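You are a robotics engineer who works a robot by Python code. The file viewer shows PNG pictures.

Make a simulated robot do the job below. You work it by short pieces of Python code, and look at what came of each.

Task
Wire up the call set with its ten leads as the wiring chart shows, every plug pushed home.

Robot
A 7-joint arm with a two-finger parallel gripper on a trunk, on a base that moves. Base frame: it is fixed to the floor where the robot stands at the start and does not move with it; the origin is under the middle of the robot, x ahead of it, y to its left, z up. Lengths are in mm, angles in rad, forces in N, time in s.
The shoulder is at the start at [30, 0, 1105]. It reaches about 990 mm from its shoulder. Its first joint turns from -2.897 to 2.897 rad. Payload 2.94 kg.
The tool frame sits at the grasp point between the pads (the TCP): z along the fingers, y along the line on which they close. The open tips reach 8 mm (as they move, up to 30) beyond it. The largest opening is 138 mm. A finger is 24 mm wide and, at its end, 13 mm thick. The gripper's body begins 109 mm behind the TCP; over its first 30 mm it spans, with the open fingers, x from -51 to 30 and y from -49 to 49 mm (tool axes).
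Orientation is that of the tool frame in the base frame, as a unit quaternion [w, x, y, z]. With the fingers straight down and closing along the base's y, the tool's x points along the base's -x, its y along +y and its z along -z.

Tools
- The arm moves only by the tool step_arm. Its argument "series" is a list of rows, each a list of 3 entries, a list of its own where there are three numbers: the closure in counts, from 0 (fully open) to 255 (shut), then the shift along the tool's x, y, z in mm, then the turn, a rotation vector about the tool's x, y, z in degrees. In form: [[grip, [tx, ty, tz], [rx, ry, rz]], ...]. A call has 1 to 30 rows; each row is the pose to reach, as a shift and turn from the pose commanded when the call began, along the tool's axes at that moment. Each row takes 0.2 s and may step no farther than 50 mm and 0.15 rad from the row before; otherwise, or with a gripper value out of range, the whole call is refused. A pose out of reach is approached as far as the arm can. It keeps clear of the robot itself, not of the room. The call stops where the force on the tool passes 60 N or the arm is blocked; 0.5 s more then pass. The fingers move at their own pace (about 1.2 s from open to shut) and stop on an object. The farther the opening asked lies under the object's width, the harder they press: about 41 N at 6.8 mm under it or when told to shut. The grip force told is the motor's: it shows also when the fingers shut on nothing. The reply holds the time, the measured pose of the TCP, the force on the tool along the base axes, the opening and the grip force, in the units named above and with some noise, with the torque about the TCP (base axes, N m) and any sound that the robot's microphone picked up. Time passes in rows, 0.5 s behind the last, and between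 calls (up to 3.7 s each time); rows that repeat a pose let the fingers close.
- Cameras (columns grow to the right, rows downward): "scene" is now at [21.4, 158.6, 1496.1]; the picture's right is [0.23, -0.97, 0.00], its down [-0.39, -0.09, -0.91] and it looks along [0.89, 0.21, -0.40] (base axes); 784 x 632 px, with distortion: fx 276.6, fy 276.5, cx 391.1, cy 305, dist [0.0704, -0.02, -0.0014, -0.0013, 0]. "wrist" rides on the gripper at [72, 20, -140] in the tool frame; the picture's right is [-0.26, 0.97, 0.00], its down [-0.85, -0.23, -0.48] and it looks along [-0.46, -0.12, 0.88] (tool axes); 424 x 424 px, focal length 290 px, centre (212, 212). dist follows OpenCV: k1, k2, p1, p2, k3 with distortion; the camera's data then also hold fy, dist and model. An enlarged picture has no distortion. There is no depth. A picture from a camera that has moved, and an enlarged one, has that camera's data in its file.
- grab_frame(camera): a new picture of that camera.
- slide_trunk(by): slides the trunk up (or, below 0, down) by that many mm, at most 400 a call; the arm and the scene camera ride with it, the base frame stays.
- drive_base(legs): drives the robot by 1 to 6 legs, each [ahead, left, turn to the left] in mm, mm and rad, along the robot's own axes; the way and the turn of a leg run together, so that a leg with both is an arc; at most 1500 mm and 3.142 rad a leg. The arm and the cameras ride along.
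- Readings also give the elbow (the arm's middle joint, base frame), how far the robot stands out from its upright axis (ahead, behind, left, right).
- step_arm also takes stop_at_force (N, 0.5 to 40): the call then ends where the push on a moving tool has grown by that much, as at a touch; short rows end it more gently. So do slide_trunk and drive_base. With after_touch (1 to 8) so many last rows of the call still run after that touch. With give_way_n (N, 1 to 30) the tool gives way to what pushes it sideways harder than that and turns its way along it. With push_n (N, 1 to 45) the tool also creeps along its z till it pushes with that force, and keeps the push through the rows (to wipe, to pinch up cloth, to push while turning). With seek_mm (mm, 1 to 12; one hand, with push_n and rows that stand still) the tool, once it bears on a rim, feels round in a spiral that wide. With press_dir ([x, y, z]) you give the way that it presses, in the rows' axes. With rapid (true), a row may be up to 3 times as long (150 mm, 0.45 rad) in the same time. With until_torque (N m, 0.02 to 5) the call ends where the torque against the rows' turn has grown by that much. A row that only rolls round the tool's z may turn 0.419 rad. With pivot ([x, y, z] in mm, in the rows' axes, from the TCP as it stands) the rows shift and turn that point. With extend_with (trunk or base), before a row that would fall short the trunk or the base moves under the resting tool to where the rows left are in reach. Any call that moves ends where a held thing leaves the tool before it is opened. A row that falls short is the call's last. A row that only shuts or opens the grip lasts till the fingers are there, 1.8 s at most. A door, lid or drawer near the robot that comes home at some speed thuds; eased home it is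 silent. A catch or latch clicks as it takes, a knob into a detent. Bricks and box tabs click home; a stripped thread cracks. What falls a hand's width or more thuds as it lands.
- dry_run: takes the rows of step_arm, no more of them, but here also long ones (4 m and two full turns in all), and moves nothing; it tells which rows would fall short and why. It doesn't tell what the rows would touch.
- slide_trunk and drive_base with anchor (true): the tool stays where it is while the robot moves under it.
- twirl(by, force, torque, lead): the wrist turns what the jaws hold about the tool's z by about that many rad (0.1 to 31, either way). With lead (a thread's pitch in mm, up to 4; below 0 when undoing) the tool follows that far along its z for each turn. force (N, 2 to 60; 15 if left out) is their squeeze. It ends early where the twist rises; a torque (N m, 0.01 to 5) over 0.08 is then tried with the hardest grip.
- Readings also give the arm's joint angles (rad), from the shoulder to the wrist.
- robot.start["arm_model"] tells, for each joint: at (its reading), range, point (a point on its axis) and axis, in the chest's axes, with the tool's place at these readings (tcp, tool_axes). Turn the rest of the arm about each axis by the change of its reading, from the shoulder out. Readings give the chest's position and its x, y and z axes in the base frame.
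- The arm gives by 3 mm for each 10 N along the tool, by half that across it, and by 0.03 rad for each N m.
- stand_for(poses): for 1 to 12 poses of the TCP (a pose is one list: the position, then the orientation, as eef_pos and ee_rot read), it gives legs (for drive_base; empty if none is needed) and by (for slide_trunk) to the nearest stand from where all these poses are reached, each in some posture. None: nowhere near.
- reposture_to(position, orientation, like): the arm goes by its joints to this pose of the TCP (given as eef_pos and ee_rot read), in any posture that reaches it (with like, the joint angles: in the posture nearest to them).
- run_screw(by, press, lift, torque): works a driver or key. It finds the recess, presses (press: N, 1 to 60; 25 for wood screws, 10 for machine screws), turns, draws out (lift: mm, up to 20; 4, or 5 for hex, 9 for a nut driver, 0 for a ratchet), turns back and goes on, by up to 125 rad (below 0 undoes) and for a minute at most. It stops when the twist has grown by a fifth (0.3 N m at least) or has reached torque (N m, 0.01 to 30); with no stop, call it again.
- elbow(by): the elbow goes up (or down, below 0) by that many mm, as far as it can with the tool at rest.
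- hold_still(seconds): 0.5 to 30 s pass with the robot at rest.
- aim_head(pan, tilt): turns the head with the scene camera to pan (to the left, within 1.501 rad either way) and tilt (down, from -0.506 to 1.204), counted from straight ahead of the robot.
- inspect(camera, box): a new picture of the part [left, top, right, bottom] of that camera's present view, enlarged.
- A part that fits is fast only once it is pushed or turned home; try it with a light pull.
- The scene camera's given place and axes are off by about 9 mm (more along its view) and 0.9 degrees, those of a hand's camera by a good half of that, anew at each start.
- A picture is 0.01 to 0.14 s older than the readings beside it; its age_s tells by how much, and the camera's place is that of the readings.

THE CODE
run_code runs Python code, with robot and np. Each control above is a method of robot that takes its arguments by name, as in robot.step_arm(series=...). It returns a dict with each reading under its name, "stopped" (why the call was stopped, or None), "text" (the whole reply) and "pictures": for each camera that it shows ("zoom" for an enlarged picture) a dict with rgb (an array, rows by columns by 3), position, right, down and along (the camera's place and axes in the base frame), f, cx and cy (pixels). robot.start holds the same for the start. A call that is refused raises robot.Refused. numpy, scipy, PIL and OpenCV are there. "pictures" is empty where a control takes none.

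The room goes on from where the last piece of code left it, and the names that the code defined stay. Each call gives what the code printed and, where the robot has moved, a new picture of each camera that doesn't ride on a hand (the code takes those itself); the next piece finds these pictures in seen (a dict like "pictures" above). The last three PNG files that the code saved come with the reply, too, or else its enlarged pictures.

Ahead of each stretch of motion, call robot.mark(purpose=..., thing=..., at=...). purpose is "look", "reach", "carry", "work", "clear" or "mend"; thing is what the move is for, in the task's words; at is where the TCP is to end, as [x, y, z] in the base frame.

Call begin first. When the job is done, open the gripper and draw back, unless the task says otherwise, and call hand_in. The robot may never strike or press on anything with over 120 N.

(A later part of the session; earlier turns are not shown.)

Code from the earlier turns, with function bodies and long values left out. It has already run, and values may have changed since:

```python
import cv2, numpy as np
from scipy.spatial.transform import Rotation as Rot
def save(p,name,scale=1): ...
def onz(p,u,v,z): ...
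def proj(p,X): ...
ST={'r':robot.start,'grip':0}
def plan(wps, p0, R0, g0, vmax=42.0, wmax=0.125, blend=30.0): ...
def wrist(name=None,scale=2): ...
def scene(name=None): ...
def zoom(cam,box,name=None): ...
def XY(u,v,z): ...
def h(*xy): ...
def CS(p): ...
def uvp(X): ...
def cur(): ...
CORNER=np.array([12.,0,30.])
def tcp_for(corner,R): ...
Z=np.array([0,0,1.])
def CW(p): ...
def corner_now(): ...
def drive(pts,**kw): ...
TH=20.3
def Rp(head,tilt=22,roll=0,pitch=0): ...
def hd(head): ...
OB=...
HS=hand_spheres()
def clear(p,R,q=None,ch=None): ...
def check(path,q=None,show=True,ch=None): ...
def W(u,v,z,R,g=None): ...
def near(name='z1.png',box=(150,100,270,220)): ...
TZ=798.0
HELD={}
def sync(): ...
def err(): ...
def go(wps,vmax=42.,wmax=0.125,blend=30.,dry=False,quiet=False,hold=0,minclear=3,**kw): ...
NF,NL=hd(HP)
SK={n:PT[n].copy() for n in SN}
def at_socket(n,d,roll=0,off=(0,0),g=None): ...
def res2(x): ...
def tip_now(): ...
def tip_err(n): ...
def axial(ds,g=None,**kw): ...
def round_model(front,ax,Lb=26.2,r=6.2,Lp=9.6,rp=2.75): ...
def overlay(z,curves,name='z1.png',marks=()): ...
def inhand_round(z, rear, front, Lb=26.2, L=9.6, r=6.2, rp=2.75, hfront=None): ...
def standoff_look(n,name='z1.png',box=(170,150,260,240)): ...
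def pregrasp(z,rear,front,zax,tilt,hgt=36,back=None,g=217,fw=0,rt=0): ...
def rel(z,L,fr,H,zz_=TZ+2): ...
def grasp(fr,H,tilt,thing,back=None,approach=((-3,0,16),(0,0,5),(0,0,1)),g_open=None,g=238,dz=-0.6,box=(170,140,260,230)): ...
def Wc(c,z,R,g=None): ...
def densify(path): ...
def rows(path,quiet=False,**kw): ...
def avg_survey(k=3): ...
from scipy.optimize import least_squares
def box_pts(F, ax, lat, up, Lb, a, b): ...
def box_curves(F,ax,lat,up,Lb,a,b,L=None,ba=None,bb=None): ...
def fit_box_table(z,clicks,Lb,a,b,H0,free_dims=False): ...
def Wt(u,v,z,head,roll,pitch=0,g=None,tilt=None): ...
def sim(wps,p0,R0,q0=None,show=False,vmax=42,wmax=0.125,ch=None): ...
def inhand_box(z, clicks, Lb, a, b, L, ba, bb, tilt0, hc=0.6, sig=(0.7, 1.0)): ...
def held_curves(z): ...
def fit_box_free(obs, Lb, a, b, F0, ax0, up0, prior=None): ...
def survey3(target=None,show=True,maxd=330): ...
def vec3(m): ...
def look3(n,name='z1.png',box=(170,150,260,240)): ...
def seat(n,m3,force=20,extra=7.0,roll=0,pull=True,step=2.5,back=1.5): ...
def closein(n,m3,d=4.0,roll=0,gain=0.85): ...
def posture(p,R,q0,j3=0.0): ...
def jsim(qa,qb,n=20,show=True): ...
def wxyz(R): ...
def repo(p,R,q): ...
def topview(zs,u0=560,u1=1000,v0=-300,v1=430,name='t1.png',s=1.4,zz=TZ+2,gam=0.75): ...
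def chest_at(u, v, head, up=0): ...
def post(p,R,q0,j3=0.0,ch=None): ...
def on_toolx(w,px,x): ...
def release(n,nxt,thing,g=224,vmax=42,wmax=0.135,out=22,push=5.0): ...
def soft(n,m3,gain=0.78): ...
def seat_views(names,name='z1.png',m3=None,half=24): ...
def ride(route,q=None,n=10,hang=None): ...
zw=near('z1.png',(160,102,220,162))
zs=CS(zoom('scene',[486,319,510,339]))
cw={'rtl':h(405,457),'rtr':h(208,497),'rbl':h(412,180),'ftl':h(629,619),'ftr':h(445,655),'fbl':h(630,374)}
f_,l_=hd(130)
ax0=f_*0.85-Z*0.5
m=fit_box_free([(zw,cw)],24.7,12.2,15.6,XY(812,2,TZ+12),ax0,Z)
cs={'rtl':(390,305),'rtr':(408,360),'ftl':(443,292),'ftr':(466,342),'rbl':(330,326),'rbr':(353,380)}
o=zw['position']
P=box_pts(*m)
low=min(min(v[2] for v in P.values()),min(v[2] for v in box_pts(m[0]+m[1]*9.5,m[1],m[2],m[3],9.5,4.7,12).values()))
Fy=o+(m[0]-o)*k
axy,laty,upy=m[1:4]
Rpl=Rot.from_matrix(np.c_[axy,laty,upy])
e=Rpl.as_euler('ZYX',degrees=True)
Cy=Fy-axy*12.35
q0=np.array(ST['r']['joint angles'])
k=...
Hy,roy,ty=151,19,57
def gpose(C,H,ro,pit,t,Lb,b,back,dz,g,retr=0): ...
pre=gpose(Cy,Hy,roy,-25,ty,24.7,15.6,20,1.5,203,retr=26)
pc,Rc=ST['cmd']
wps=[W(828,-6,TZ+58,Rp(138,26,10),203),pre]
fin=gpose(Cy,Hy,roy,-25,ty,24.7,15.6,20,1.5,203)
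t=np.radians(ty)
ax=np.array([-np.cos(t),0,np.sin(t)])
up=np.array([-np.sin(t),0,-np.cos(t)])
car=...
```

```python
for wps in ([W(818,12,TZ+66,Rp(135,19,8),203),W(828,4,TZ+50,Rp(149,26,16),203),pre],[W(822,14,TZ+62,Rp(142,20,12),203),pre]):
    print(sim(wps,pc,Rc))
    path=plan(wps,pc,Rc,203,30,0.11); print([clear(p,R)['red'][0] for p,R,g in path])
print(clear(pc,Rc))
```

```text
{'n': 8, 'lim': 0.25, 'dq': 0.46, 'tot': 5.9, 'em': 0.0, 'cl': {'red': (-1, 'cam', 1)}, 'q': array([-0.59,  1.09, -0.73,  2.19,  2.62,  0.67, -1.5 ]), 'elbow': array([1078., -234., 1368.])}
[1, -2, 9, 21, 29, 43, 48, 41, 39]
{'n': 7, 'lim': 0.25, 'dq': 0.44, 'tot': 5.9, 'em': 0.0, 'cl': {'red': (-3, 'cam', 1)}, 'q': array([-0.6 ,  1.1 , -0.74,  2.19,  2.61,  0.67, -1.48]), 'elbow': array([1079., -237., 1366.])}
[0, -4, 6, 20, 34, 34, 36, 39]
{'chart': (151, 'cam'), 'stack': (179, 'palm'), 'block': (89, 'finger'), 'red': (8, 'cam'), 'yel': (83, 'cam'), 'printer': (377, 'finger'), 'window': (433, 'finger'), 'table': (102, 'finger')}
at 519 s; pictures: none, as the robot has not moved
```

```python
print(uvp(pc+Rc.apply([84,23,-150])))
wps=[W(818,16,TZ+76,Rp(132,17,10),203),W(828,6,TZ+56,Rp(149,25,17),203),pre]
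print(sim(wps,pc,Rc))
path=plan(wps,pc,Rc,203,34,0.12); print([clear(p,R)['red'][0] for p,R,g in path])
print([uvp(p+R.apply([84,23,-150])).round().tolist() for p,R,g in path])
```

```text
[ 855.4 -132.9 1017.5]
{'n': 8, 'lim': 0.24, 'dq': 0.43, 'tot': 5.9, 'em': 0.0, 'cl': {'red': (3, 'cam', 0)}, 'q': array([-0.58,  1.08, -0.72,  2.19,  2.63,  0.66, -1.52]), 'elbow': array([1078., -230., 1371.])}
[3, 10, 28, 35, 45, 54, 42, 39]
[[865.0, -122.0, 1020.0], [882.0, -101.0, 1024.0], [900.0, -78.0, 1025.0], [921.0, -67.0, 1015.0], [942.0, -60.0, 1000.0], [962.0, -60.0, 981.0], [970.0, -83.0, 962.0], [974.0, -95.0, 952.0]]
at 519 s; pictures: none, as the robot has not moved
```

```python
wps=[W(811,10,TZ+79,Rp(121,18,4),203),W(818,20,TZ+74,Rp(134,17,11),203),W(828,6,TZ+56,Rp(149,25,17),203),pre]
path=plan(wps,pc,Rc,203,34,0.12); print([clear(p,R)['red'][0] for p,R,g in path])
robot.mark(purpose='reach',thing='free end of the yellow lead',at=list(pre[0]))
r=go(wps,vmax=34,wmax=0.12,hold=1); print(err())
zw=near('z1.png',(160,110,260,210))
```

```text
[10, 18, 33, 40, 47, 54, 42, 39]
rows 9 clear {'block': (46, 'finger', 7), 'red': (10, 'cam', 0), 'table': (51, 'finger', 7)} limit margin 0.23 ikerr 0.000 q end [-0.57  1.08 -0.71  2.19  2.63  0.66 -1.53] elbow [1077.3 -228.7 1372.2]
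t 521.7 F uvz [-0.8 -0.4 -0.4] T [0.01, -0.05, 0.0] open 27.2 gf 0.0 J [-0.641, 1.129, -0.784, 2.196, 2.588, 0.7, -1.421] stopped None
(array([ 2.7, -0.8,  0.7]), array([-0.19, -0.12, -0.08]))
at 522 s; pictures: scene, z1.png
```

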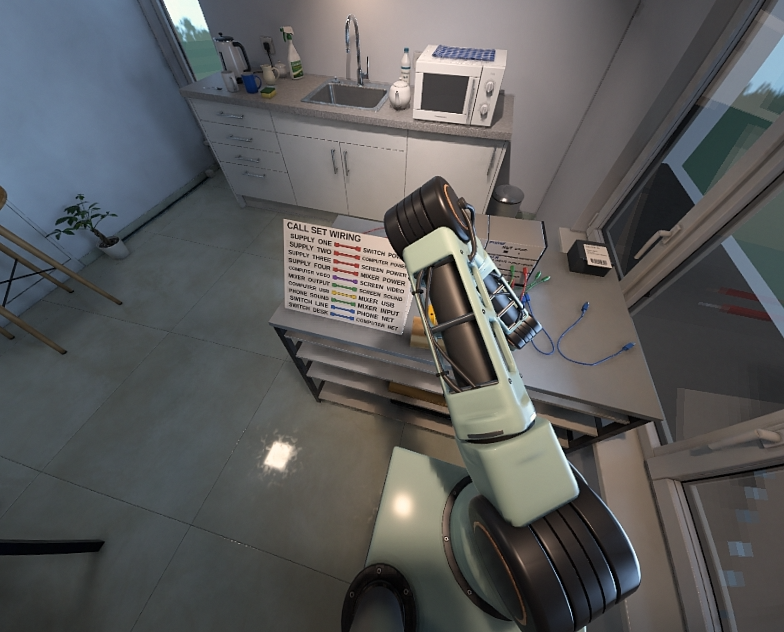

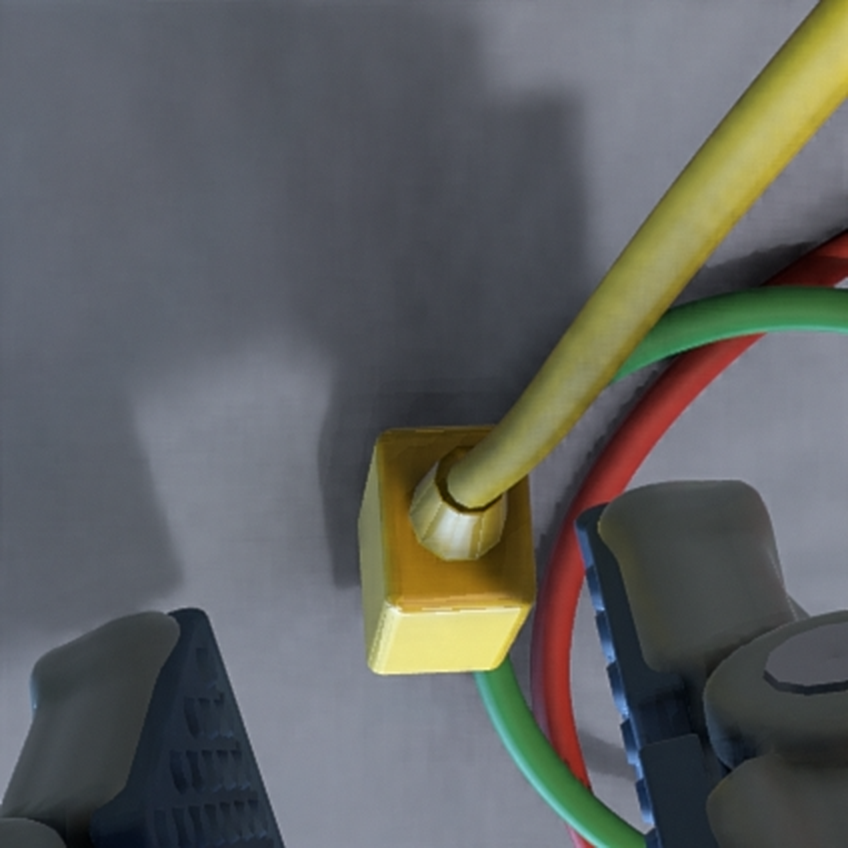

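```python
cw2={'rtl':h(537,598),'rtr':h(387,604),'rbl':h(527,425),'rbr':h(380,429),'ftl':h(500,671),'ftr':h(368,675),'fbr':h(359,520)}
m=fit_box_free([(zw,cw2)],24.7,12.2,15.6,Fy,axy,upy)
o=zw['position']; P=box_pts(*m); low=min(min(v[2] for v in P.values()),min(v[2] for v in box_pts(m[0]+m[1]*9.5,m[1],m[2],m[3],9.5,4.7,12).values()))
k=(o[2]-TZ)/(o[2]-low); Fy2=o+(m[0]-o)*k; print('k',k,'front',uvp(Fy2),'was',uvp(Fy))
e=Rot.from_matrix(np.c_[m[1],m[2],m[3]]).as_euler('ZYX',degrees=True); print('head',e[0]-TH,'pitch',-e[1],'roll',e[2])
Cy2=Fy2-m[1]*12.35; p,R=zw['tool']; print('centre in tool',R.inv().apply(Cy2-p).round(1),'old',R.inv().apply(Cy-p).round(1), 'unscaled',R.inv().apply(m[0]-m[1]*12.35-p).round(1))
overlay(zw,box_curves(*m,9.5,4.7,12.4),'z1.png')
```

```text
front [807.8   8.  803.7] ax [-0.63  0.64 -0.44] up [-0.03  0.54  0.84] rms 1.1
k 0.9719952657018811 front [812.3   5.4 807.7] was [813.5   4.5 807.6]
head 134.65159789729125 pitch -25.95250753775819 roll 21.224227951109967
centre in tool [-0.5  1.1 62. ] old [ 0.9  0.5 61.2] unscaled [-2.8  0.4 68.1]
at 522 s; pictures: z1.png
```

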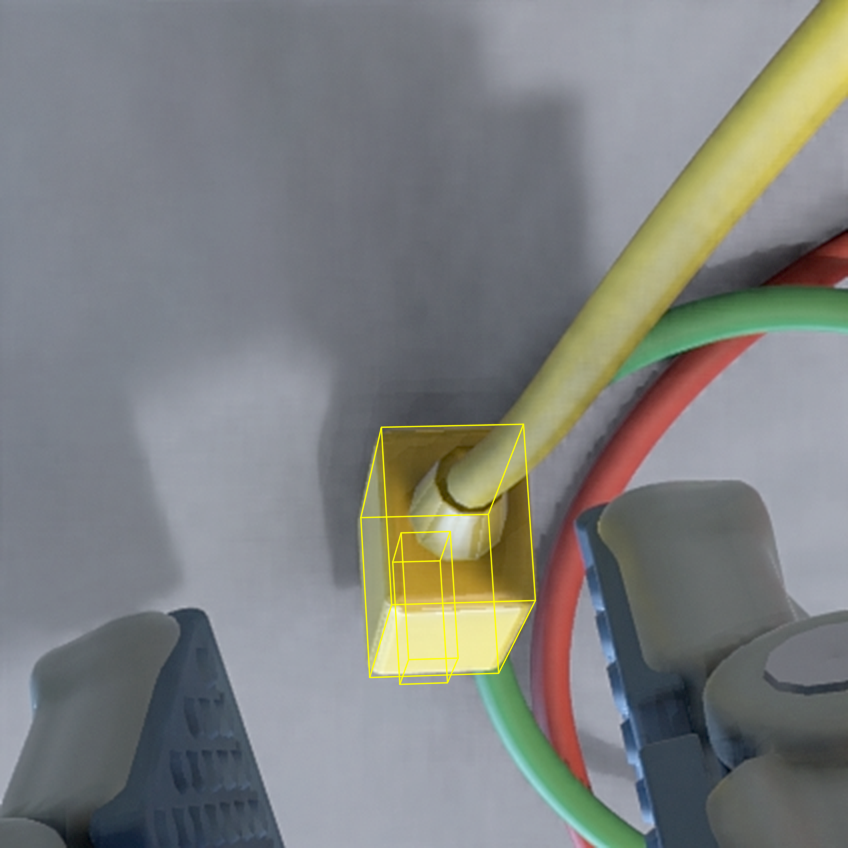

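```python
Cg=(Cy+Cy2)/2; pc,Rc=ST['cmd']; pm,Rm=cur(); dp=(pc-pm)*0.8
G=lambda retr,g:(lambda w:(w[0]+dp,w[1],g))(gpose(Cg,149,20,-25.5,57.5,24.2,15.3,20.0,1.2,g,retr=retr))
robot.mark(purpose='reach',thing='free end of the yellow lead',at=list(G(0,0)[0]))
path=[G(19,203),G(9,203),G(2,203),G(0,203)]+[G(0,255)]*3
print(check(path))
r=rows(path); print(err())
zw=near('z1.png',(170,140,260,230))
```

```text
rows 7 clear {'block': (46, 'finger', 3), 'red': (21, 'cam', 3), 'table': (29, 'finger', 3)} limit margin 0.24 ikerr 0.000 q end [-0.6   1.19 -0.75  2.11  2.62  0.66 -1.38] elbow [1070.7 -244.9 1335.7]
({'chart': (199, 'cam', 3), 'stack': (213, 'finger', 3), 'block': (46, 'finger', 3), 'red': (21, 'cam', 3), 'yel': (87, 'cam', 0), 'printer': (401, 'finger', 3), 'window': (415, 'palm', 3), 'table': (29, 'finger', 3)}, array([-0.6031,  1.1903, -0.7475,  2.1061,  2.6219,  0.6626, -1.3782]))
t 523.8 F uvz [ 0.9 -0.8  0.3] T [0.01, -0.01, 0.02] open 13.0 gf 40.5 J [-0.611, 1.187, -0.75, 2.114, 2.62, 0.661, -1.375] stopped None
   >> mean force: [0.18, -0.07, -0.09]
(array([ 2.7, -0.3,  0.7]), array([ 0.14, -0.04, -0.07]))
at 524 s; pictures: scene, z1.png
```

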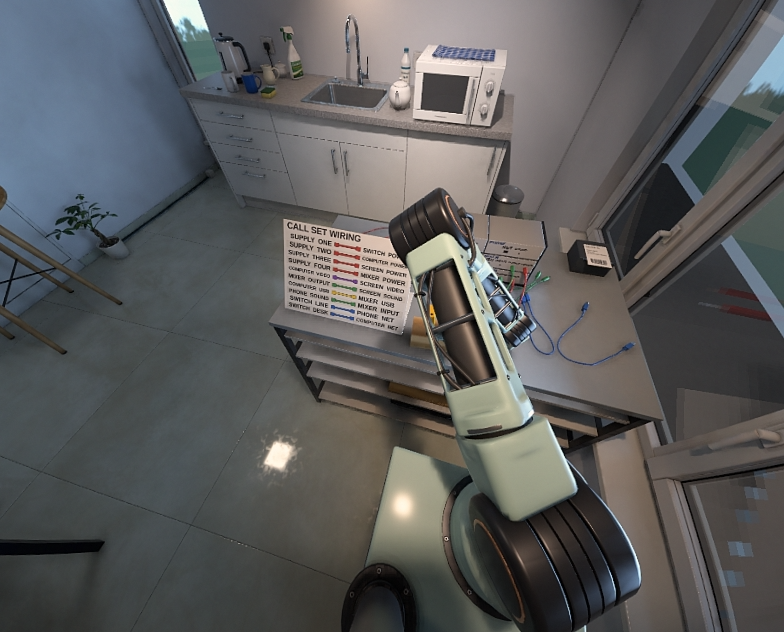

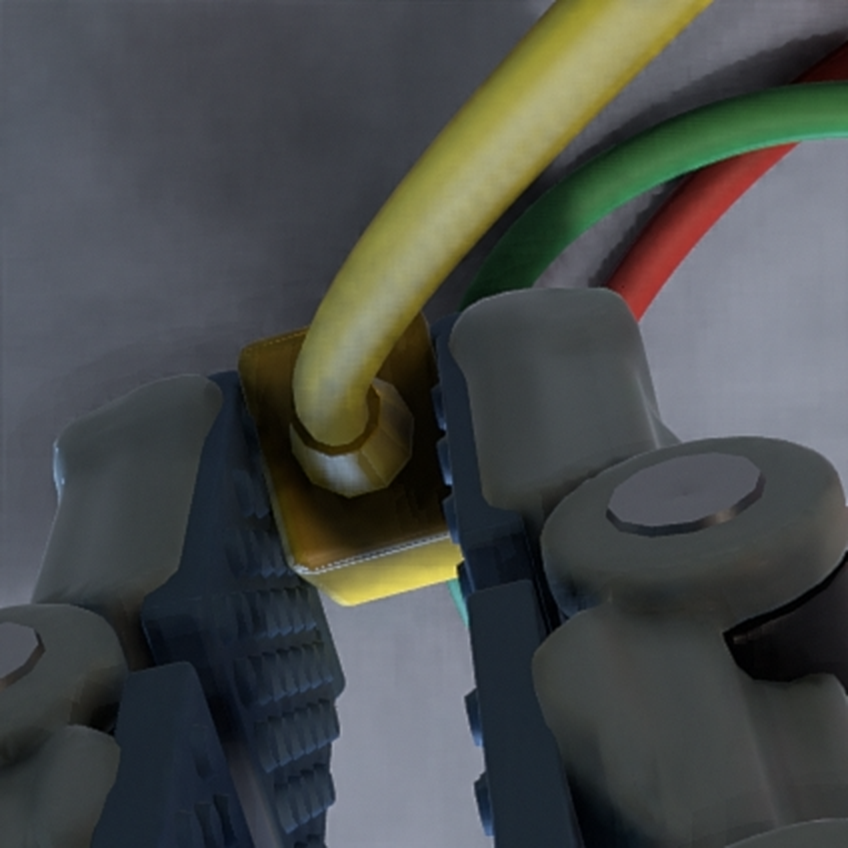

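```python
def inhand_box2(z,clicks,Lb,a,b,L,ba,bb,tilt0,back0,sb=1.5,st=3.0,edges=()):
    p,R=z['tool']
    def frame(x):
        t=np.radians(x[2]); ax=np.array([-np.cos(t),0,np.sin(t)]); up=np.array([-np.sin(t),0,-np.cos(t)])
        return np.array([x[0],x[3],x[1]]),ax,np.array([0,1.,0]),up
    def res(x):
        F,ax,lat,up=frame(x); P={k:proj(z,p+R.apply(v)) for k,v in box_pts(F,ax,lat,up,Lb,a,b).items()}
        out=[(P[k]-h(*v))*2/3 for k,v in clicks.items()]
        for k1,k2,xy in edges:
            d=P[k2]-P[k1]; d/=np.linalg.norm(d); e=np.array(h(*xy))-P[k1]; out.append([(d[0]*e[1]-d[1]*e[0])*2/2])
        return np.r_[np.concatenate(out),((F-CORNER)@ax-back0)/sb,(x[2]-tilt0)/st,x[3]/0.3]
    t=np.radians(tilt0); F0=CORNER+np.array([-np.cos(t),0,np.sin(t)])*back0+np.array([-np.sin(t),0,-np.cos(t)])*(b/2-1)
    s=least_squares(res,[F0[0],F0[2],tilt0,0]); F,ax,lat,up=frame(s.x)
    print('front in tool',F.round(2),'tilt %.1f'%s.x[2],'corner behind front %.1f, above bottom %.1f'%((F-CORNER)@ax,(CORNER-F)@up+b/2),'res',s.fun.round(1))
    F[1]=0
    HELD.clear(); HELD.update(tip=F+ax*L,L=L,tilt=float(s.x[2]),ax=ax,up=up,kind='box',dims=(Lb,a,b,L,ba,bb))
inhand_box2(zw,{'rtr':(295,575),'rbr':(236,346),'ftr':(344,607)},24.2,12.0,15.3,9.5,4.7,12.2,57.5,20,edges=[('rtr','rtl',(448,538)),('ftr','ftl',(455,579)),('rbr','rbl',(300,329))])
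overlay(zw,held_curves(zw),'z1.png')
```

```text
front in tool [-4.67  0.17 42.86] tilt 57.9 corner behind front 19.7, above bottom 0.4 res [-1.8  0.2  0.7 -0.   0.7 -0.5  0.4 -0.1 -0.6 -0.2  0.1  0.6]
at 524 s; pictures: z1.png
```

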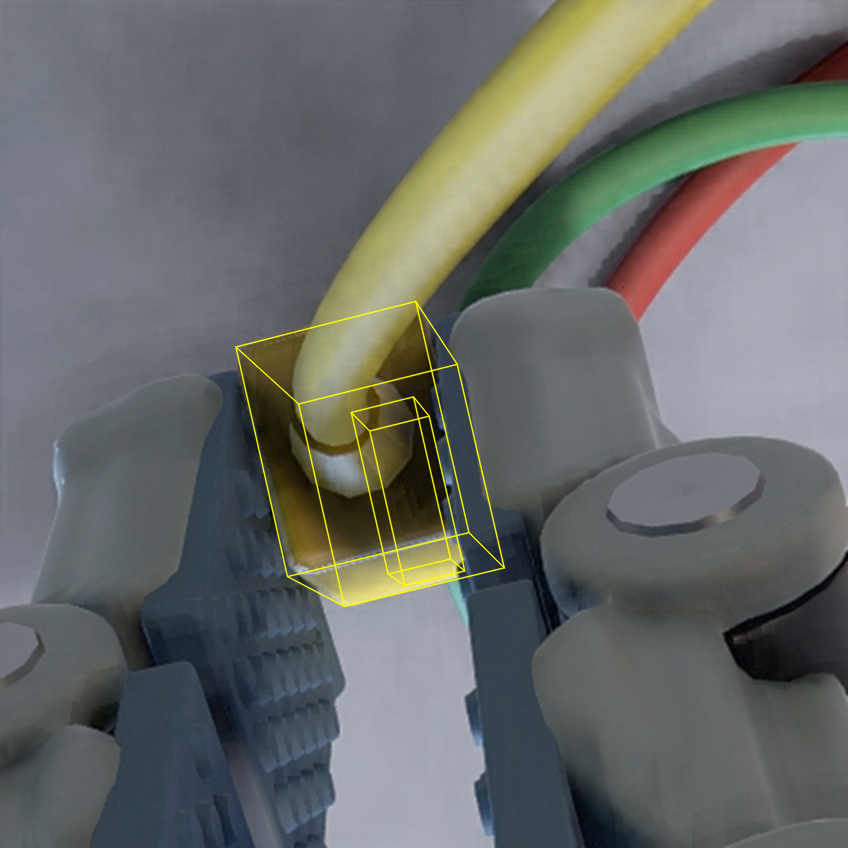

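```python
sync(); t0=uvp(tip_now()); print(t0)
car=[Wt(t0[0]-4,t0[1]+2,t0[2]+40,154,26,-26),Wt(765,-18,895,166,55,-16),Wt(700,-58,918,178,83,-4),at_socket('MI_USB',36,90,off=(0,6)),at_socket('MI_USB',9,90)]
print(sim(car,*ST['cmd']))
robot.mark(purpose='carry',thing='yellow plug to MIXER USB',at=list(car[-1][0]))
r=go(car,vmax=36,hold=2); print(err())
z,m3=look3('MI_USB',box=(170,140,260,230)); w=wrist('b.png')
```

```text
[804.9   7.9 804.5]
{'n': 13, 'lim': 0.29, 'dq': 0.21, 'tot': 4.3, 'em': 0.0, 'cl': {'red': (31, 'cam', 0), 'block': (54, 'cam', 11), 'table': (39, 'j6', 12)}, 'q': array([ 0.07,  1.56, -0.39,  1.29,  2.53,  1.57, -1.09]), 'elbow': array([1007.,  -32., 1198.])}
rows 16 clear {'stack': (51, 'finger', 13), 'block': (54, 'cam', 12), 'red': (30, 'cam', 0), 'table': (39, 'j6', 13)} limit margin 0.28 ikerr 0.000 q end [ 0.07  1.56 -0.39  1.29  2.53  1.57 -1.09] elbow [1006.6  -31.7 1197.6]
t 527.1 F uvz [-0.3  1.1 -0.8] T [0.02, 0.0, 0.01] open 13.0 gf 41.2 J [0.15, 1.525, -0.271, 1.299, 2.419, 1.52, -1.154] stopped None
   >> mean force: [-0.76, -0.01, -0.4]
(array([-0.7,  0.6,  2. ]), array([-0.16, -0.25,  0.24]))
panel offset fwd,left,up [-0.67  0.65  0.65] {'SW_DESK': 0.23, 'SW_POWER': 0.13, 'PH_NET': 0.1, 'PH_SOUND': 0.27}
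tip vs socket [-7.56 -1.48  1.42]
at 527 s; pictures: scene, z1.png, b.png
```

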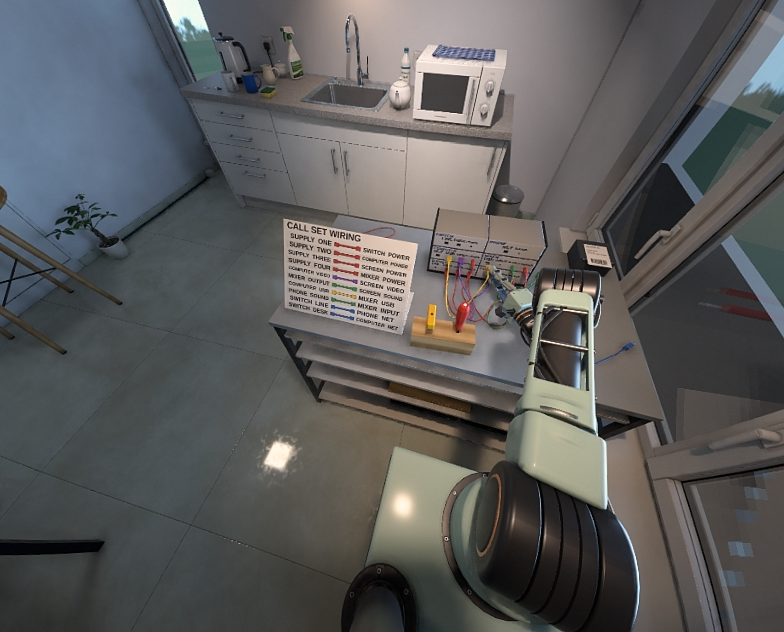

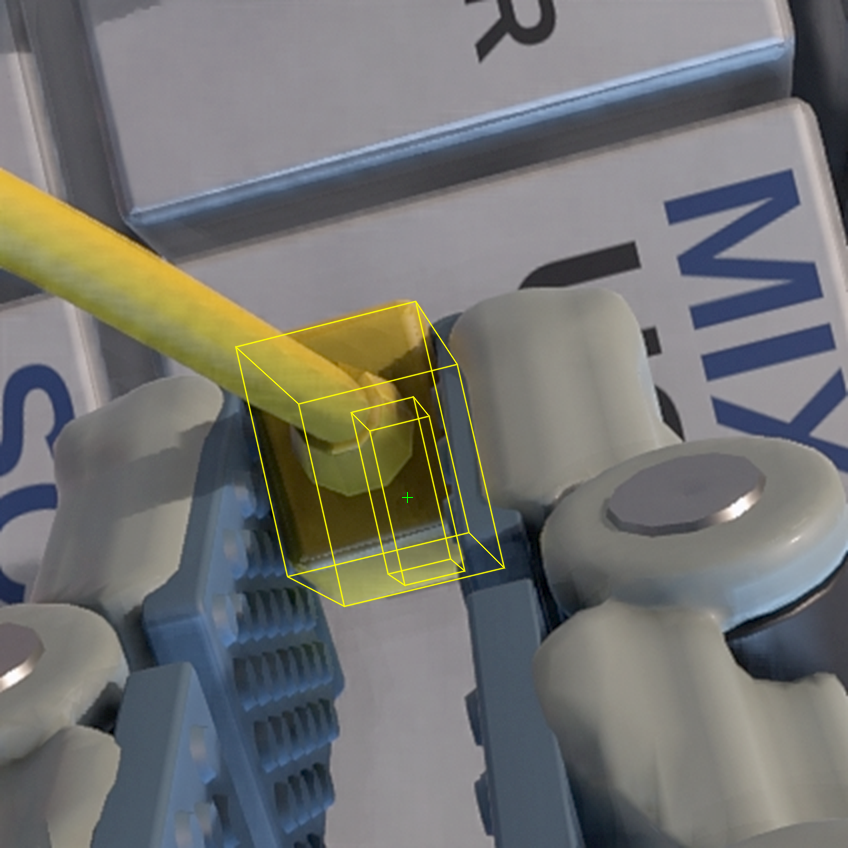

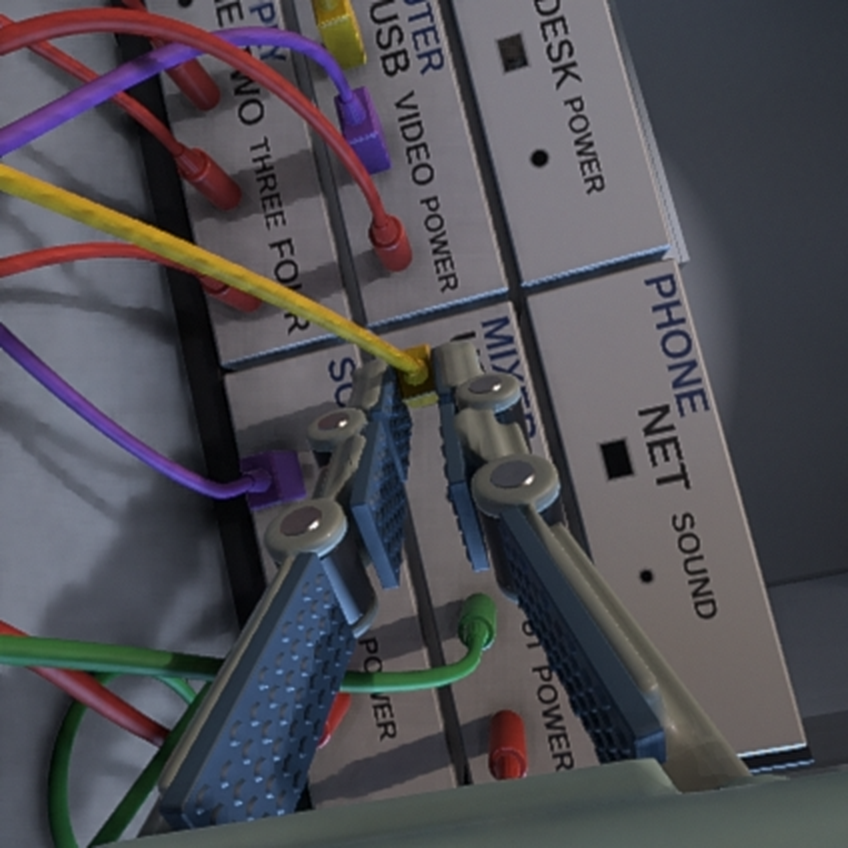

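```python
def look3(n,name='z1.png',box=(170,140,260,230)):
    m3=survey3(); z=CW(zoom('wrist',box)); overlay(z,held_curves(z),name,marks=[SK[n]+vec3(m3)])
    print('tip vs socket',(tip_err(n)-m3).round(2)); return z,m3
z,m3=closein('MI_USB',m3,d=4.0,roll=90,gain=0.8)
```

```text
panel offset fwd,left,up [-1.4   1.02  1.22] {'SW_DESK': 0.3, 'SW_POWER': 0.2, 'PH_NET': 0.15, 'PH_SOUND': 0.34}
tip vs socket [-4.74  0.76 -0.34]
at 528 s; pictures: scene, z1.png
```

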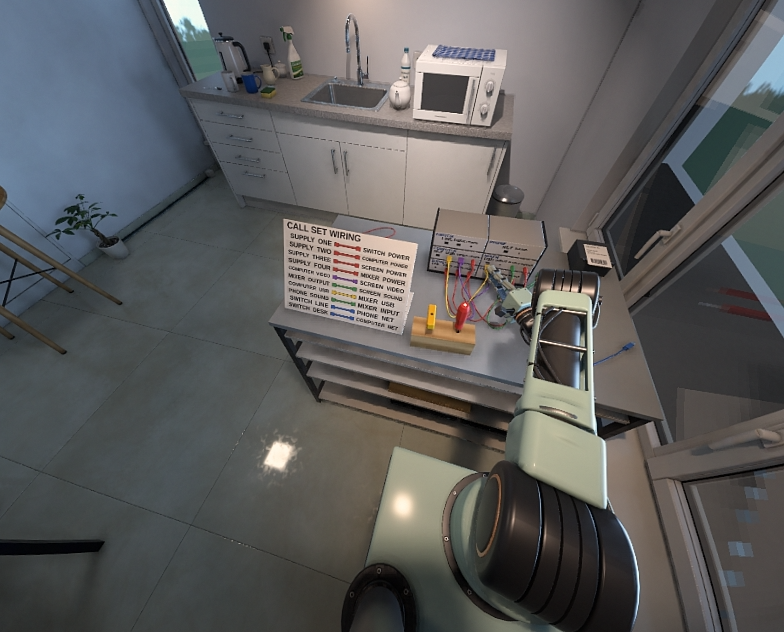

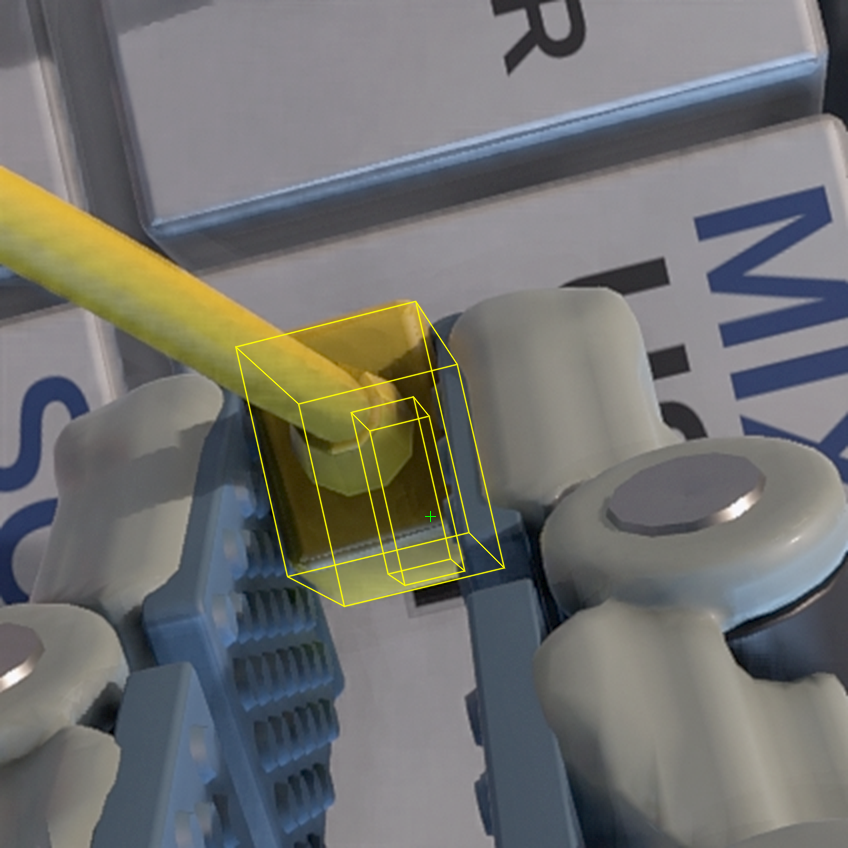

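```python
S_=SK['MI_USB']+vec3(m3); print([((proj(z,S_+NL*a+Z*b)+0.25)*2).round() for a,b in [(-6.5,-2.6),(-6.5,2.6)]])
ok=seat('MI_USB',soft('MI_USB',m3,0.7),force=20,roll=90,back=1.0)
z,m3b=look3('MI_USB')
```

```text
[array([416., 605.]), array([481., 589.])]
t 530.2 F uvz [16.8  1.5  5.1] T [-0.22, 0.22, 0.24] open 13.0 gf 41.0 J [0.159, 1.566, -0.267, 1.185, 2.403, 1.471, -1.114] stopped None
   >> heard: snap
pushed: tip [10.77 -0.15 -0.98] SNAP
t 531.1 F uvz [0.  0.4 4.3] T [-0.13, 0.13, -0.05] open 13.0 gf 41.0 J [0.154, 1.55, -0.26, 1.216, 2.414, 1.471, -1.127] stopped None
pulled: tip [10.59 -1.5  -0.  ] force along -0.1 
panel offset fwd,left,up [-0.84 -0.13  0.56] {'SW_POWER': 0.21, 'PH_NET': 0.04, 'PH_SOUND': 0.18}
tip vs socket [10.03 -0.12  0.56]
at 531 s; pictures: scene, z1.png
```

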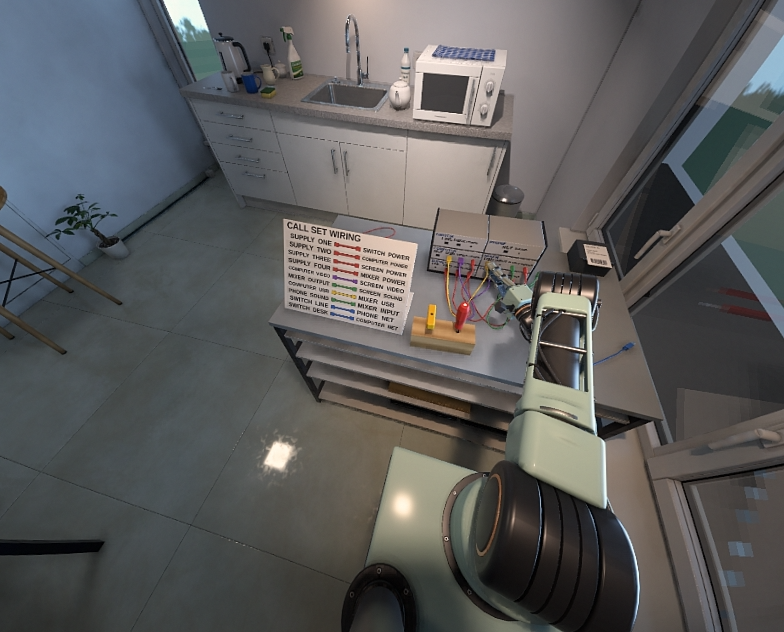

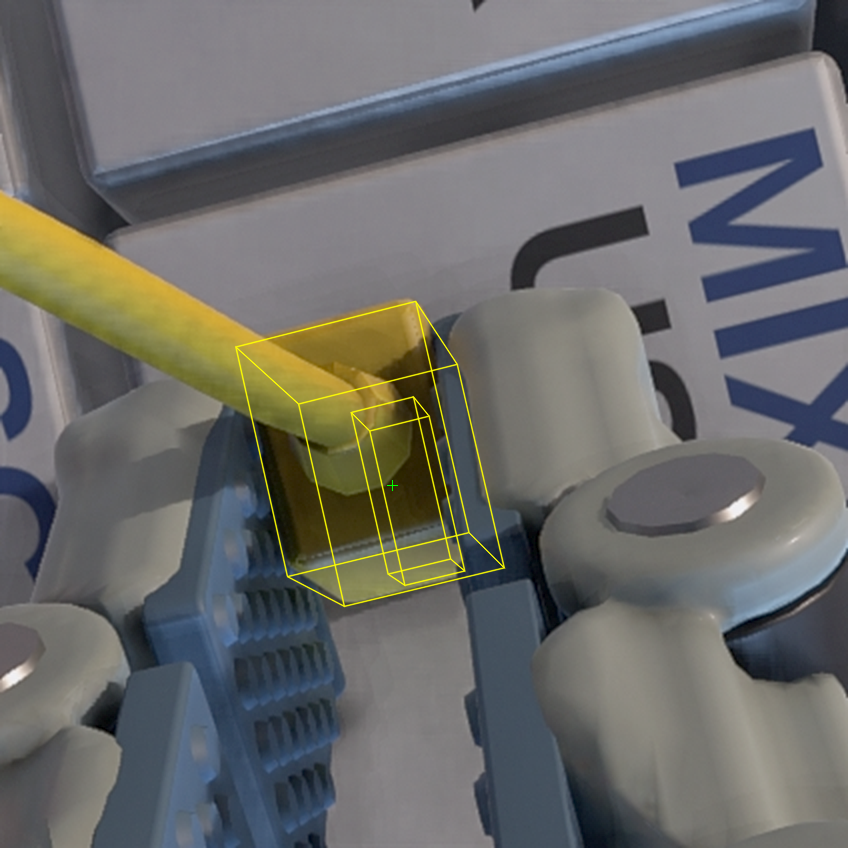

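```python
robot.mark(purpose='work',thing='light pull on the plug in MI_USB',at=list(ST['cmd'][0]-NF*1.6))
r=axial([-1.2,-1.6,-1.6]); print('force along',round(float(np.array(r['wrist_force'])@NF),1),(tip_err('MI_USB')-m3b).round(2))
pc,Rc=ST['cmd']
nxt=[W(690,-45,945,Rp(180,52,72),215),W(790,-55,1060,Rp(180,34,25),212),W(900,-68,1135,Rp(180,20,0),212)]
o=sim(nxt,pc-Rc.apply([0,0,22]),Rc); print(o)
tr=ride([(1335,-740,178),(1000,-1105,92),(610,-1075,90)],q=o['q'])
```

```text
t 531.8 F uvz [-7.   1.   1.4] T [-0.08, 0.05, -0.18] open 13.0 gf 41.0 J [0.152, 1.545, -0.258, 1.227, 2.417, 1.471, -1.134] stopped None
force along 6.9 [10.05  1.21  0.66]
{'n': 15, 'lim': 0.47, 'dq': 0.22, 'tot': 7.8, 'em': 0.0, 'cl': {}, 'q': array([-1.28,  0.56, -1.62,  2.06,  0.86,  0.91, -0.73]), 'elbow': array([1279., -241., 1529.])}
end [1335. -740.] tool [839.0, -718.0]
end [ 1000. -1105.] tool [988.0, -609.0]
end [  610. -1075.] tool [615.0, -579.0]
{'chart': 98, 'stack': 311, 'block': 307, 'red': 168, 'yel': 226, 'printer': 562, 'window': 451, 'table': 365, 'base-table': 32}
at 532 s; pictures: scene
```

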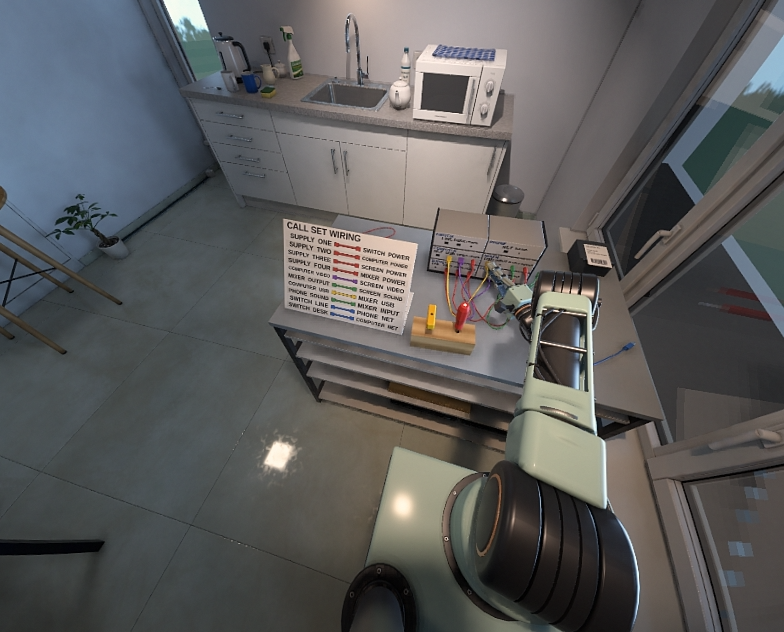

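```python
r=release('MI_USB',nxt,'last red lead',g=222,push=7.5)
z=CS(zoom('scene',[435,235,545,305])); save(z,'a.png'); w=wrist('b.png')
```

```text
rows 21 clear {'stack': (28, 'finger', 0), 'block': (60, 'cam', 5), 'table': (40, 'j6', 0)} limit margin 0.46 ikerr 0.000 q end [-1.28  0.56 -1.61  2.06  0.86  0.9  -0.72] elbow [1279.8 -239.6 1529.8]
t 536.7 F uvz [ 0.2 -0.7 -0.1] T [0.0, -0.03, 0.03] open 22.3 gf 0.0 J [-1.267, 0.656, -1.662, 2.054, 0.951, 0.984, -0.777] stopped None
(array([-2.7, -2.1,  0. ]), array([0.1 , 0.02, 0.33]))
at 537 s; pictures: scene, a.png, b.png
```

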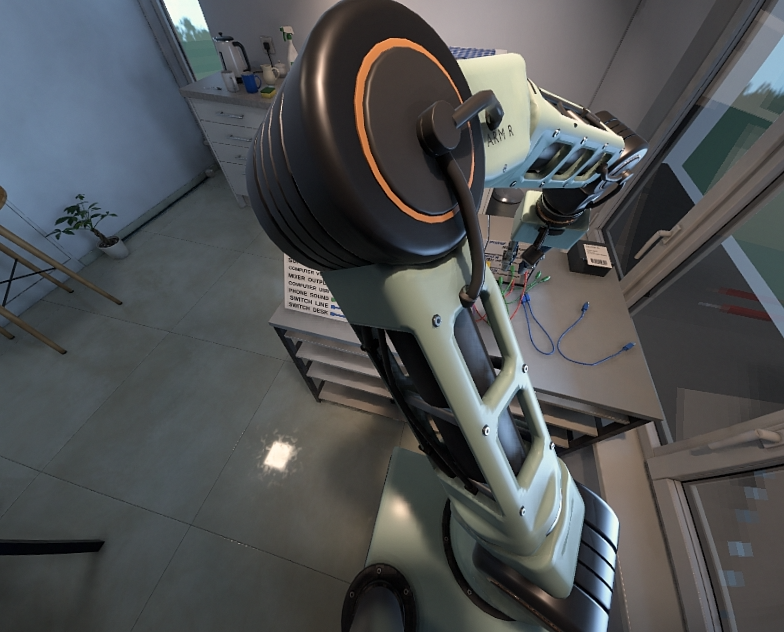

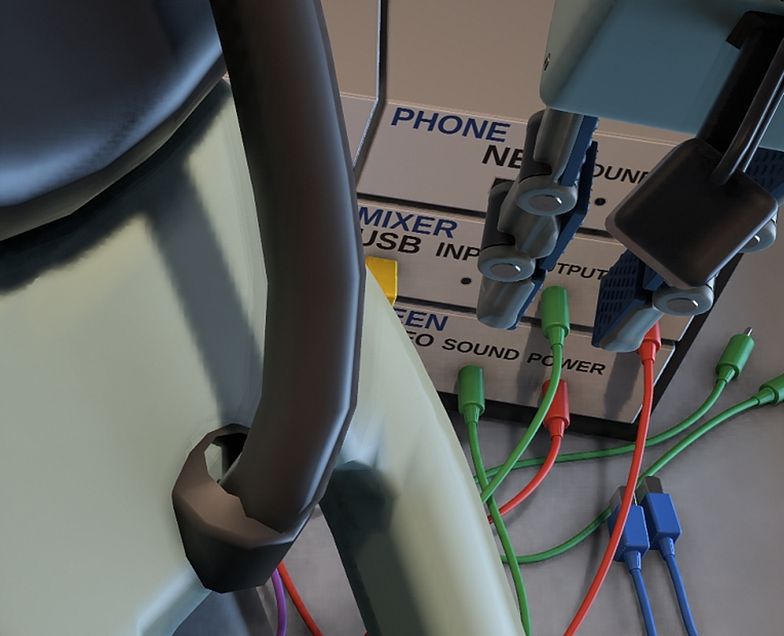

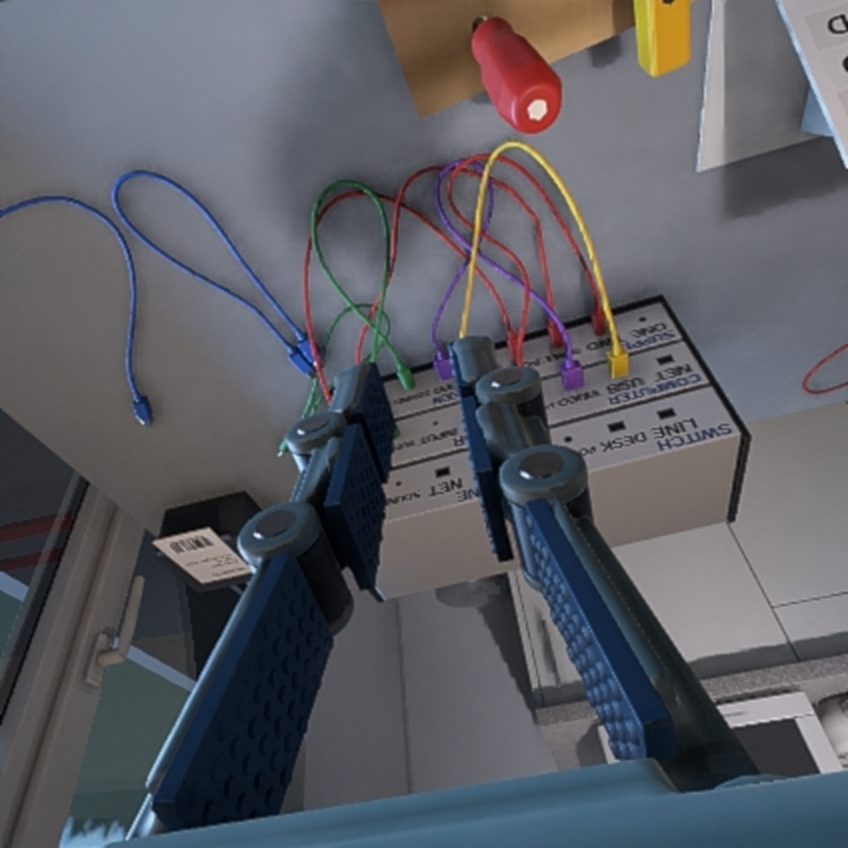

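```python
route=[(1335,-740,178),(1000,-1105,92),(610,-1075,90)]
tr=ride(route)
robot.mark(purpose='reach',thing='last red lead',at=list(XY(615,-580,1160)))
r=drive(route); sync(); print(uvp(corner_now()))
w=CW(wrist('b.png'))
```

```text
end [1335. -740.] tool [837.0, -719.0]
end [ 1000. -1105.] tool [986.0, -607.0]
end [  610. -1075.] tool [614.0, -577.0]
{'chart': 99, 'stack': 310, 'block': 308, 'red': 168, 'yel': 227, 'printer': 561, 'window': 455, 'table': 366, 'base-table': 32}
t 551.3 F uvz [ 0.5 -0.8 -0.1] T [0.05, 0.0, -0.02] open 22.3 gf 0.1 J [-1.265, 0.656, -1.66, 2.053, 0.951, 0.984, -0.778] stopped None
   >> cut short: leg 2
[  635.3 -1048.5    88.4] [520.0, 283.0, 283.0, 283.0]
[ 648.7 -548.6 1136.9]
at 551 s; pictures: scene, b.png
```

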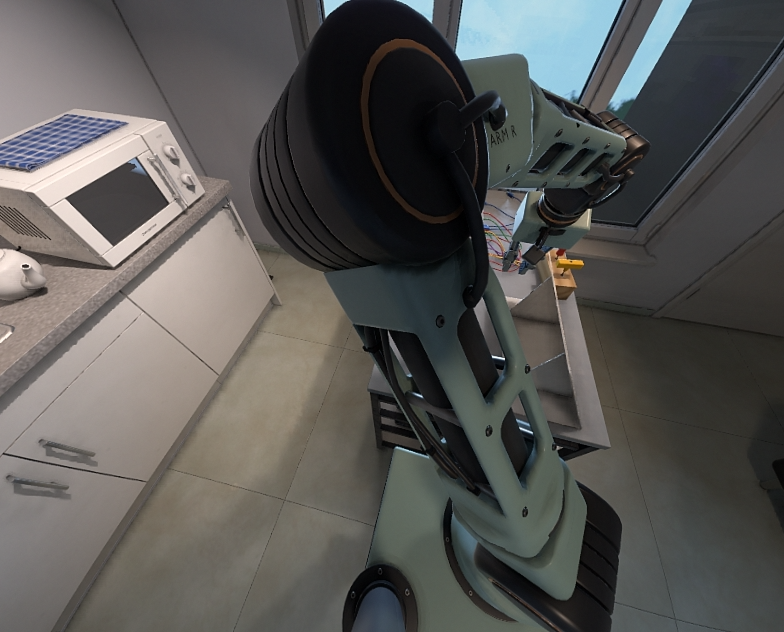

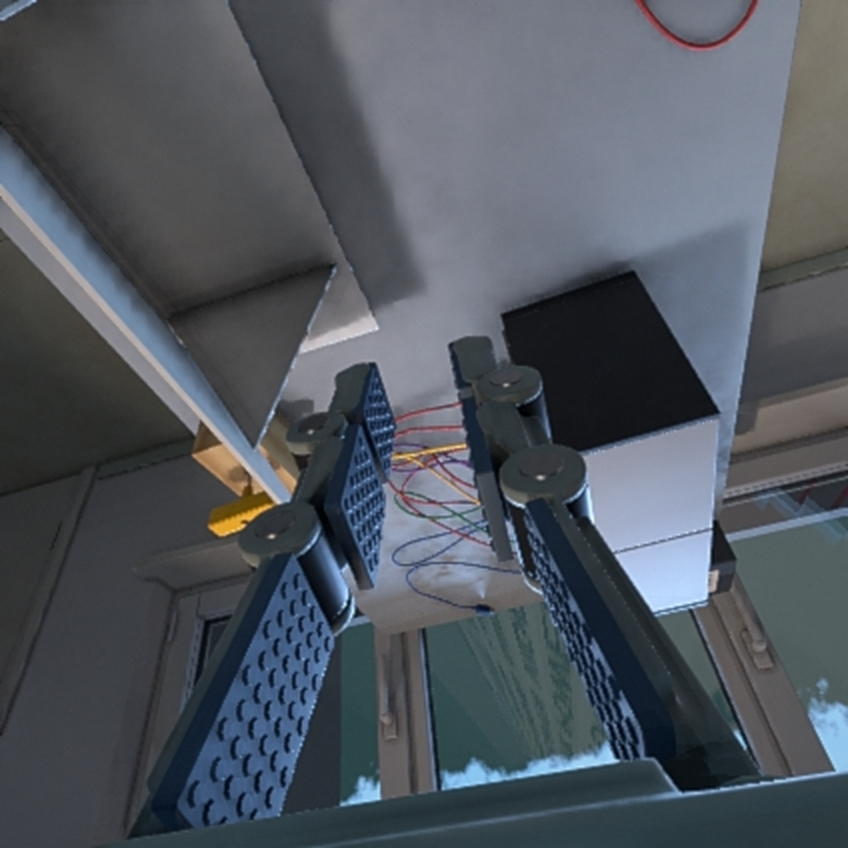

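```python
print(r['text'])
print({k:v for k,v in r.items() if k not in('text','pictures')})
print([uvp(onz(w,*h(*xy),TZ+2)).round().tolist() for xy in [(640,0),(700,47),(755,0),(378,328),(232,0),(633,270),(503,315),(800,0),(760,280)]])
```

```text
t: 551.3
eef_pos: [799.0, -289.1, 1169.4]
ee_rot: [-0.101, 0.797, -0.579, -0.14]
wrist_force: [0.8, -0.6, -0.1]
torque: [0.05, 0.0, -0.02]
opening: 22.3
grip_force: 0.1
joint angles: [-1.265, 0.656, -1.66, 2.053, 0.951, 0.984, -0.778]
elbow: [732.6, -703.8, 1512.4]
trunk travel left (down, up): [-445.0, 8.0]
robot x, y, heading: [959.6, -763.0, 1.897]
stands out: [520.0, 283.0, 283.0, 283.0]
chest position: [960.6, -760.8, 1225.2]
chest axes: [[-0.3229, 0.9464, 0.0002], [-0.9464, -0.3229, 0.0003], [0.0003, -0.0001, 1.0]]
head pan, tilt: [0.251, 0.902]
cut short: leg 2
{'stopped': None, 't': 551.3, 'eef_pos': [799.0, -289.1, 1169.4], 'ee_rot': [-0.101, 0.797, -0.579, -0.14], 'wrist_force': [0.8, -0.6, -0.1], 'torque': [0.05, 0.0, -0.02], 'opening': 22.3, 'grip_force': 0.1, 'joint angles': [-1.265, 0.656, -1.66, 2.053, 0.951, 0.984, -0.778], 'elbow': [732.6, -703.8, 1512.4], 'trunk travel left (down, up)': [-445.0, 8.0], 'robot x, y, heading': [959.6, -763.0, 1.897], 'stands out': [520.0, 283.0, 283.0, 283.0], 'chest position': [960.6, -760.8, 1225.2], 'chest axes': [[-0.3229, 0.9464, 0.0002], [-0.9464, -0.3229, 0.0003], [0.0003, -0.0001, 1.0]], 'head pan, tilt': [0.251, 0.902], 'cut short': 'leg 2'}
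[[464.0, -516.0, 800.0], [420.0, -472.0, 800.0], [383.0, -490.0, 800.0], [730.0, -310.0, 800.0], [730.0, -598.0, 800.0], [472.0, -290.0, 800.0], [605.0, -281.0, 800.0], [351.0, -480.0, 800.0], [344.0, -232.0, 800.0]]
at 551 s; pictures: none, as the robot has not moved
```

```python
wps=[W(600,-590,1060,Rp(45,14),217),W(555,-630,960,Rp(-15,14),217),W(532,-648,TZ+80,Rp(-55,17),217)]
print(sim(wps,*ST['cmd'],show=3))
path=go(wps,dry=True)
```

```text
0 [-1.28  0.69 -1.66  2.07  0.96  0.98 -0.71] elbow [ 433. -914. 1505.] wrist [ 637. -641. 1419.]
3 [-1.34  0.87 -1.67  2.1   1.02  1.03 -0.33] elbow [ 382. -914. 1460.] wrist [ 592. -641. 1387.]
6 [-1.36  1.03 -1.64  2.1   1.05  1.12  0.08] elbow [ 346. -911. 1411.] wrist [ 555. -633. 1354.]
9 [-1.38  1.18 -1.6   2.09  1.09  1.19  0.49] elbow [ 322. -911. 1365.] wrist [ 526. -629. 1319.]
12 [-1.38  1.29 -1.56  2.07  1.14  1.27  0.88] elbow [ 308. -908. 1325.] wrist [ 506. -621. 1284.]
15 [-1.36  1.38 -1.51  2.03  1.18  1.35  1.26] elbow [ 301. -902. 1292.] wrist [ 493. -611. 1248.]
18 [-1.32  1.46 -1.44  1.97  1.24  1.42  1.65] elbow [ 302. -888. 1259.] wrist [ 487. -594. 1203.]
21 [-1.29  1.51 -1.38  1.93  1.3   1.47  1.91] elbow [ 305. -877. 1240.] wrist [ 488. -585. 1170.]
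{'n': 22, 'lim': 0.46, 'dq': 0.14, 'tot': 5.1, 'em': 0.0, 'cl': {}, 'q': array([-1.29,  1.51, -1.38,  1.93,  1.3 ,  1.47,  1.91]), 'elbow': array([ 305., -877., 1240.])}
rows 22 clear {} limit margin 0.46 ikerr 0.000 q end [-1.29  1.51 -1.38  1.93  1.3   1.47  1.91] elbow [ 304.6 -877.  1239.7]
every row is in reach
at 551 s; pictures: scene
```

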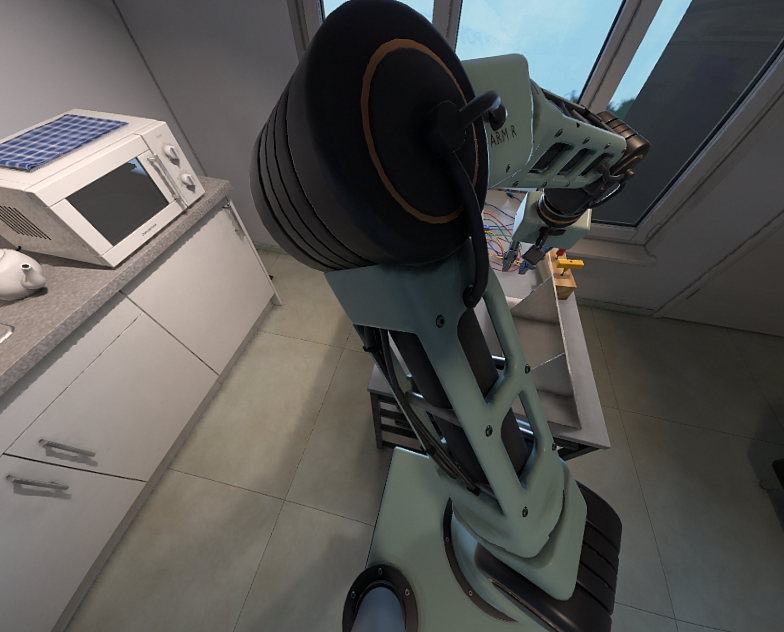

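```python
s=CS(scene()); A=[uvp(onz(s,*xy,0)).round() for xy in [(100,545),(280,305)]]+[uvp(onz(s,*xy,900)).round() for xy in [(5,385),(228,185)]]; print(A)
assert max(a[0] for a in A)<120
robot.mark(purpose='reach',thing='plug of the last red lead',at=list(wps[-1][0]))
r=go(wps,wmax=0.135,hold=1); print(err())
w=CW(wrist('b.png'))
```

```text
[array([ -657., -1360.,     0.]), array([-562.,  -29.,    0.]), array([-470., -990.,  900.]), array([-506.,  -38.,  900.])]
rows 21 clear {} limit margin 0.46 ikerr 0.000 q end [-1.29  1.51 -1.38  1.93  1.3   1.47  1.91] elbow [ 304.5 -877.1 1239.6]
t 555.8 F uvz [-0.1 -0.1  0.3] T [0.03, 0.01, 0.03] open 20.8 gf 0.1 J [-1.293, 1.501, -1.382, 1.937, 1.288, 1.464, 1.916] stopped None
(array([-1.3,  0. , -1.5]), array([ 0.15, -0.12,  0.19]))
at 556 s; pictures: scene, b.png
```

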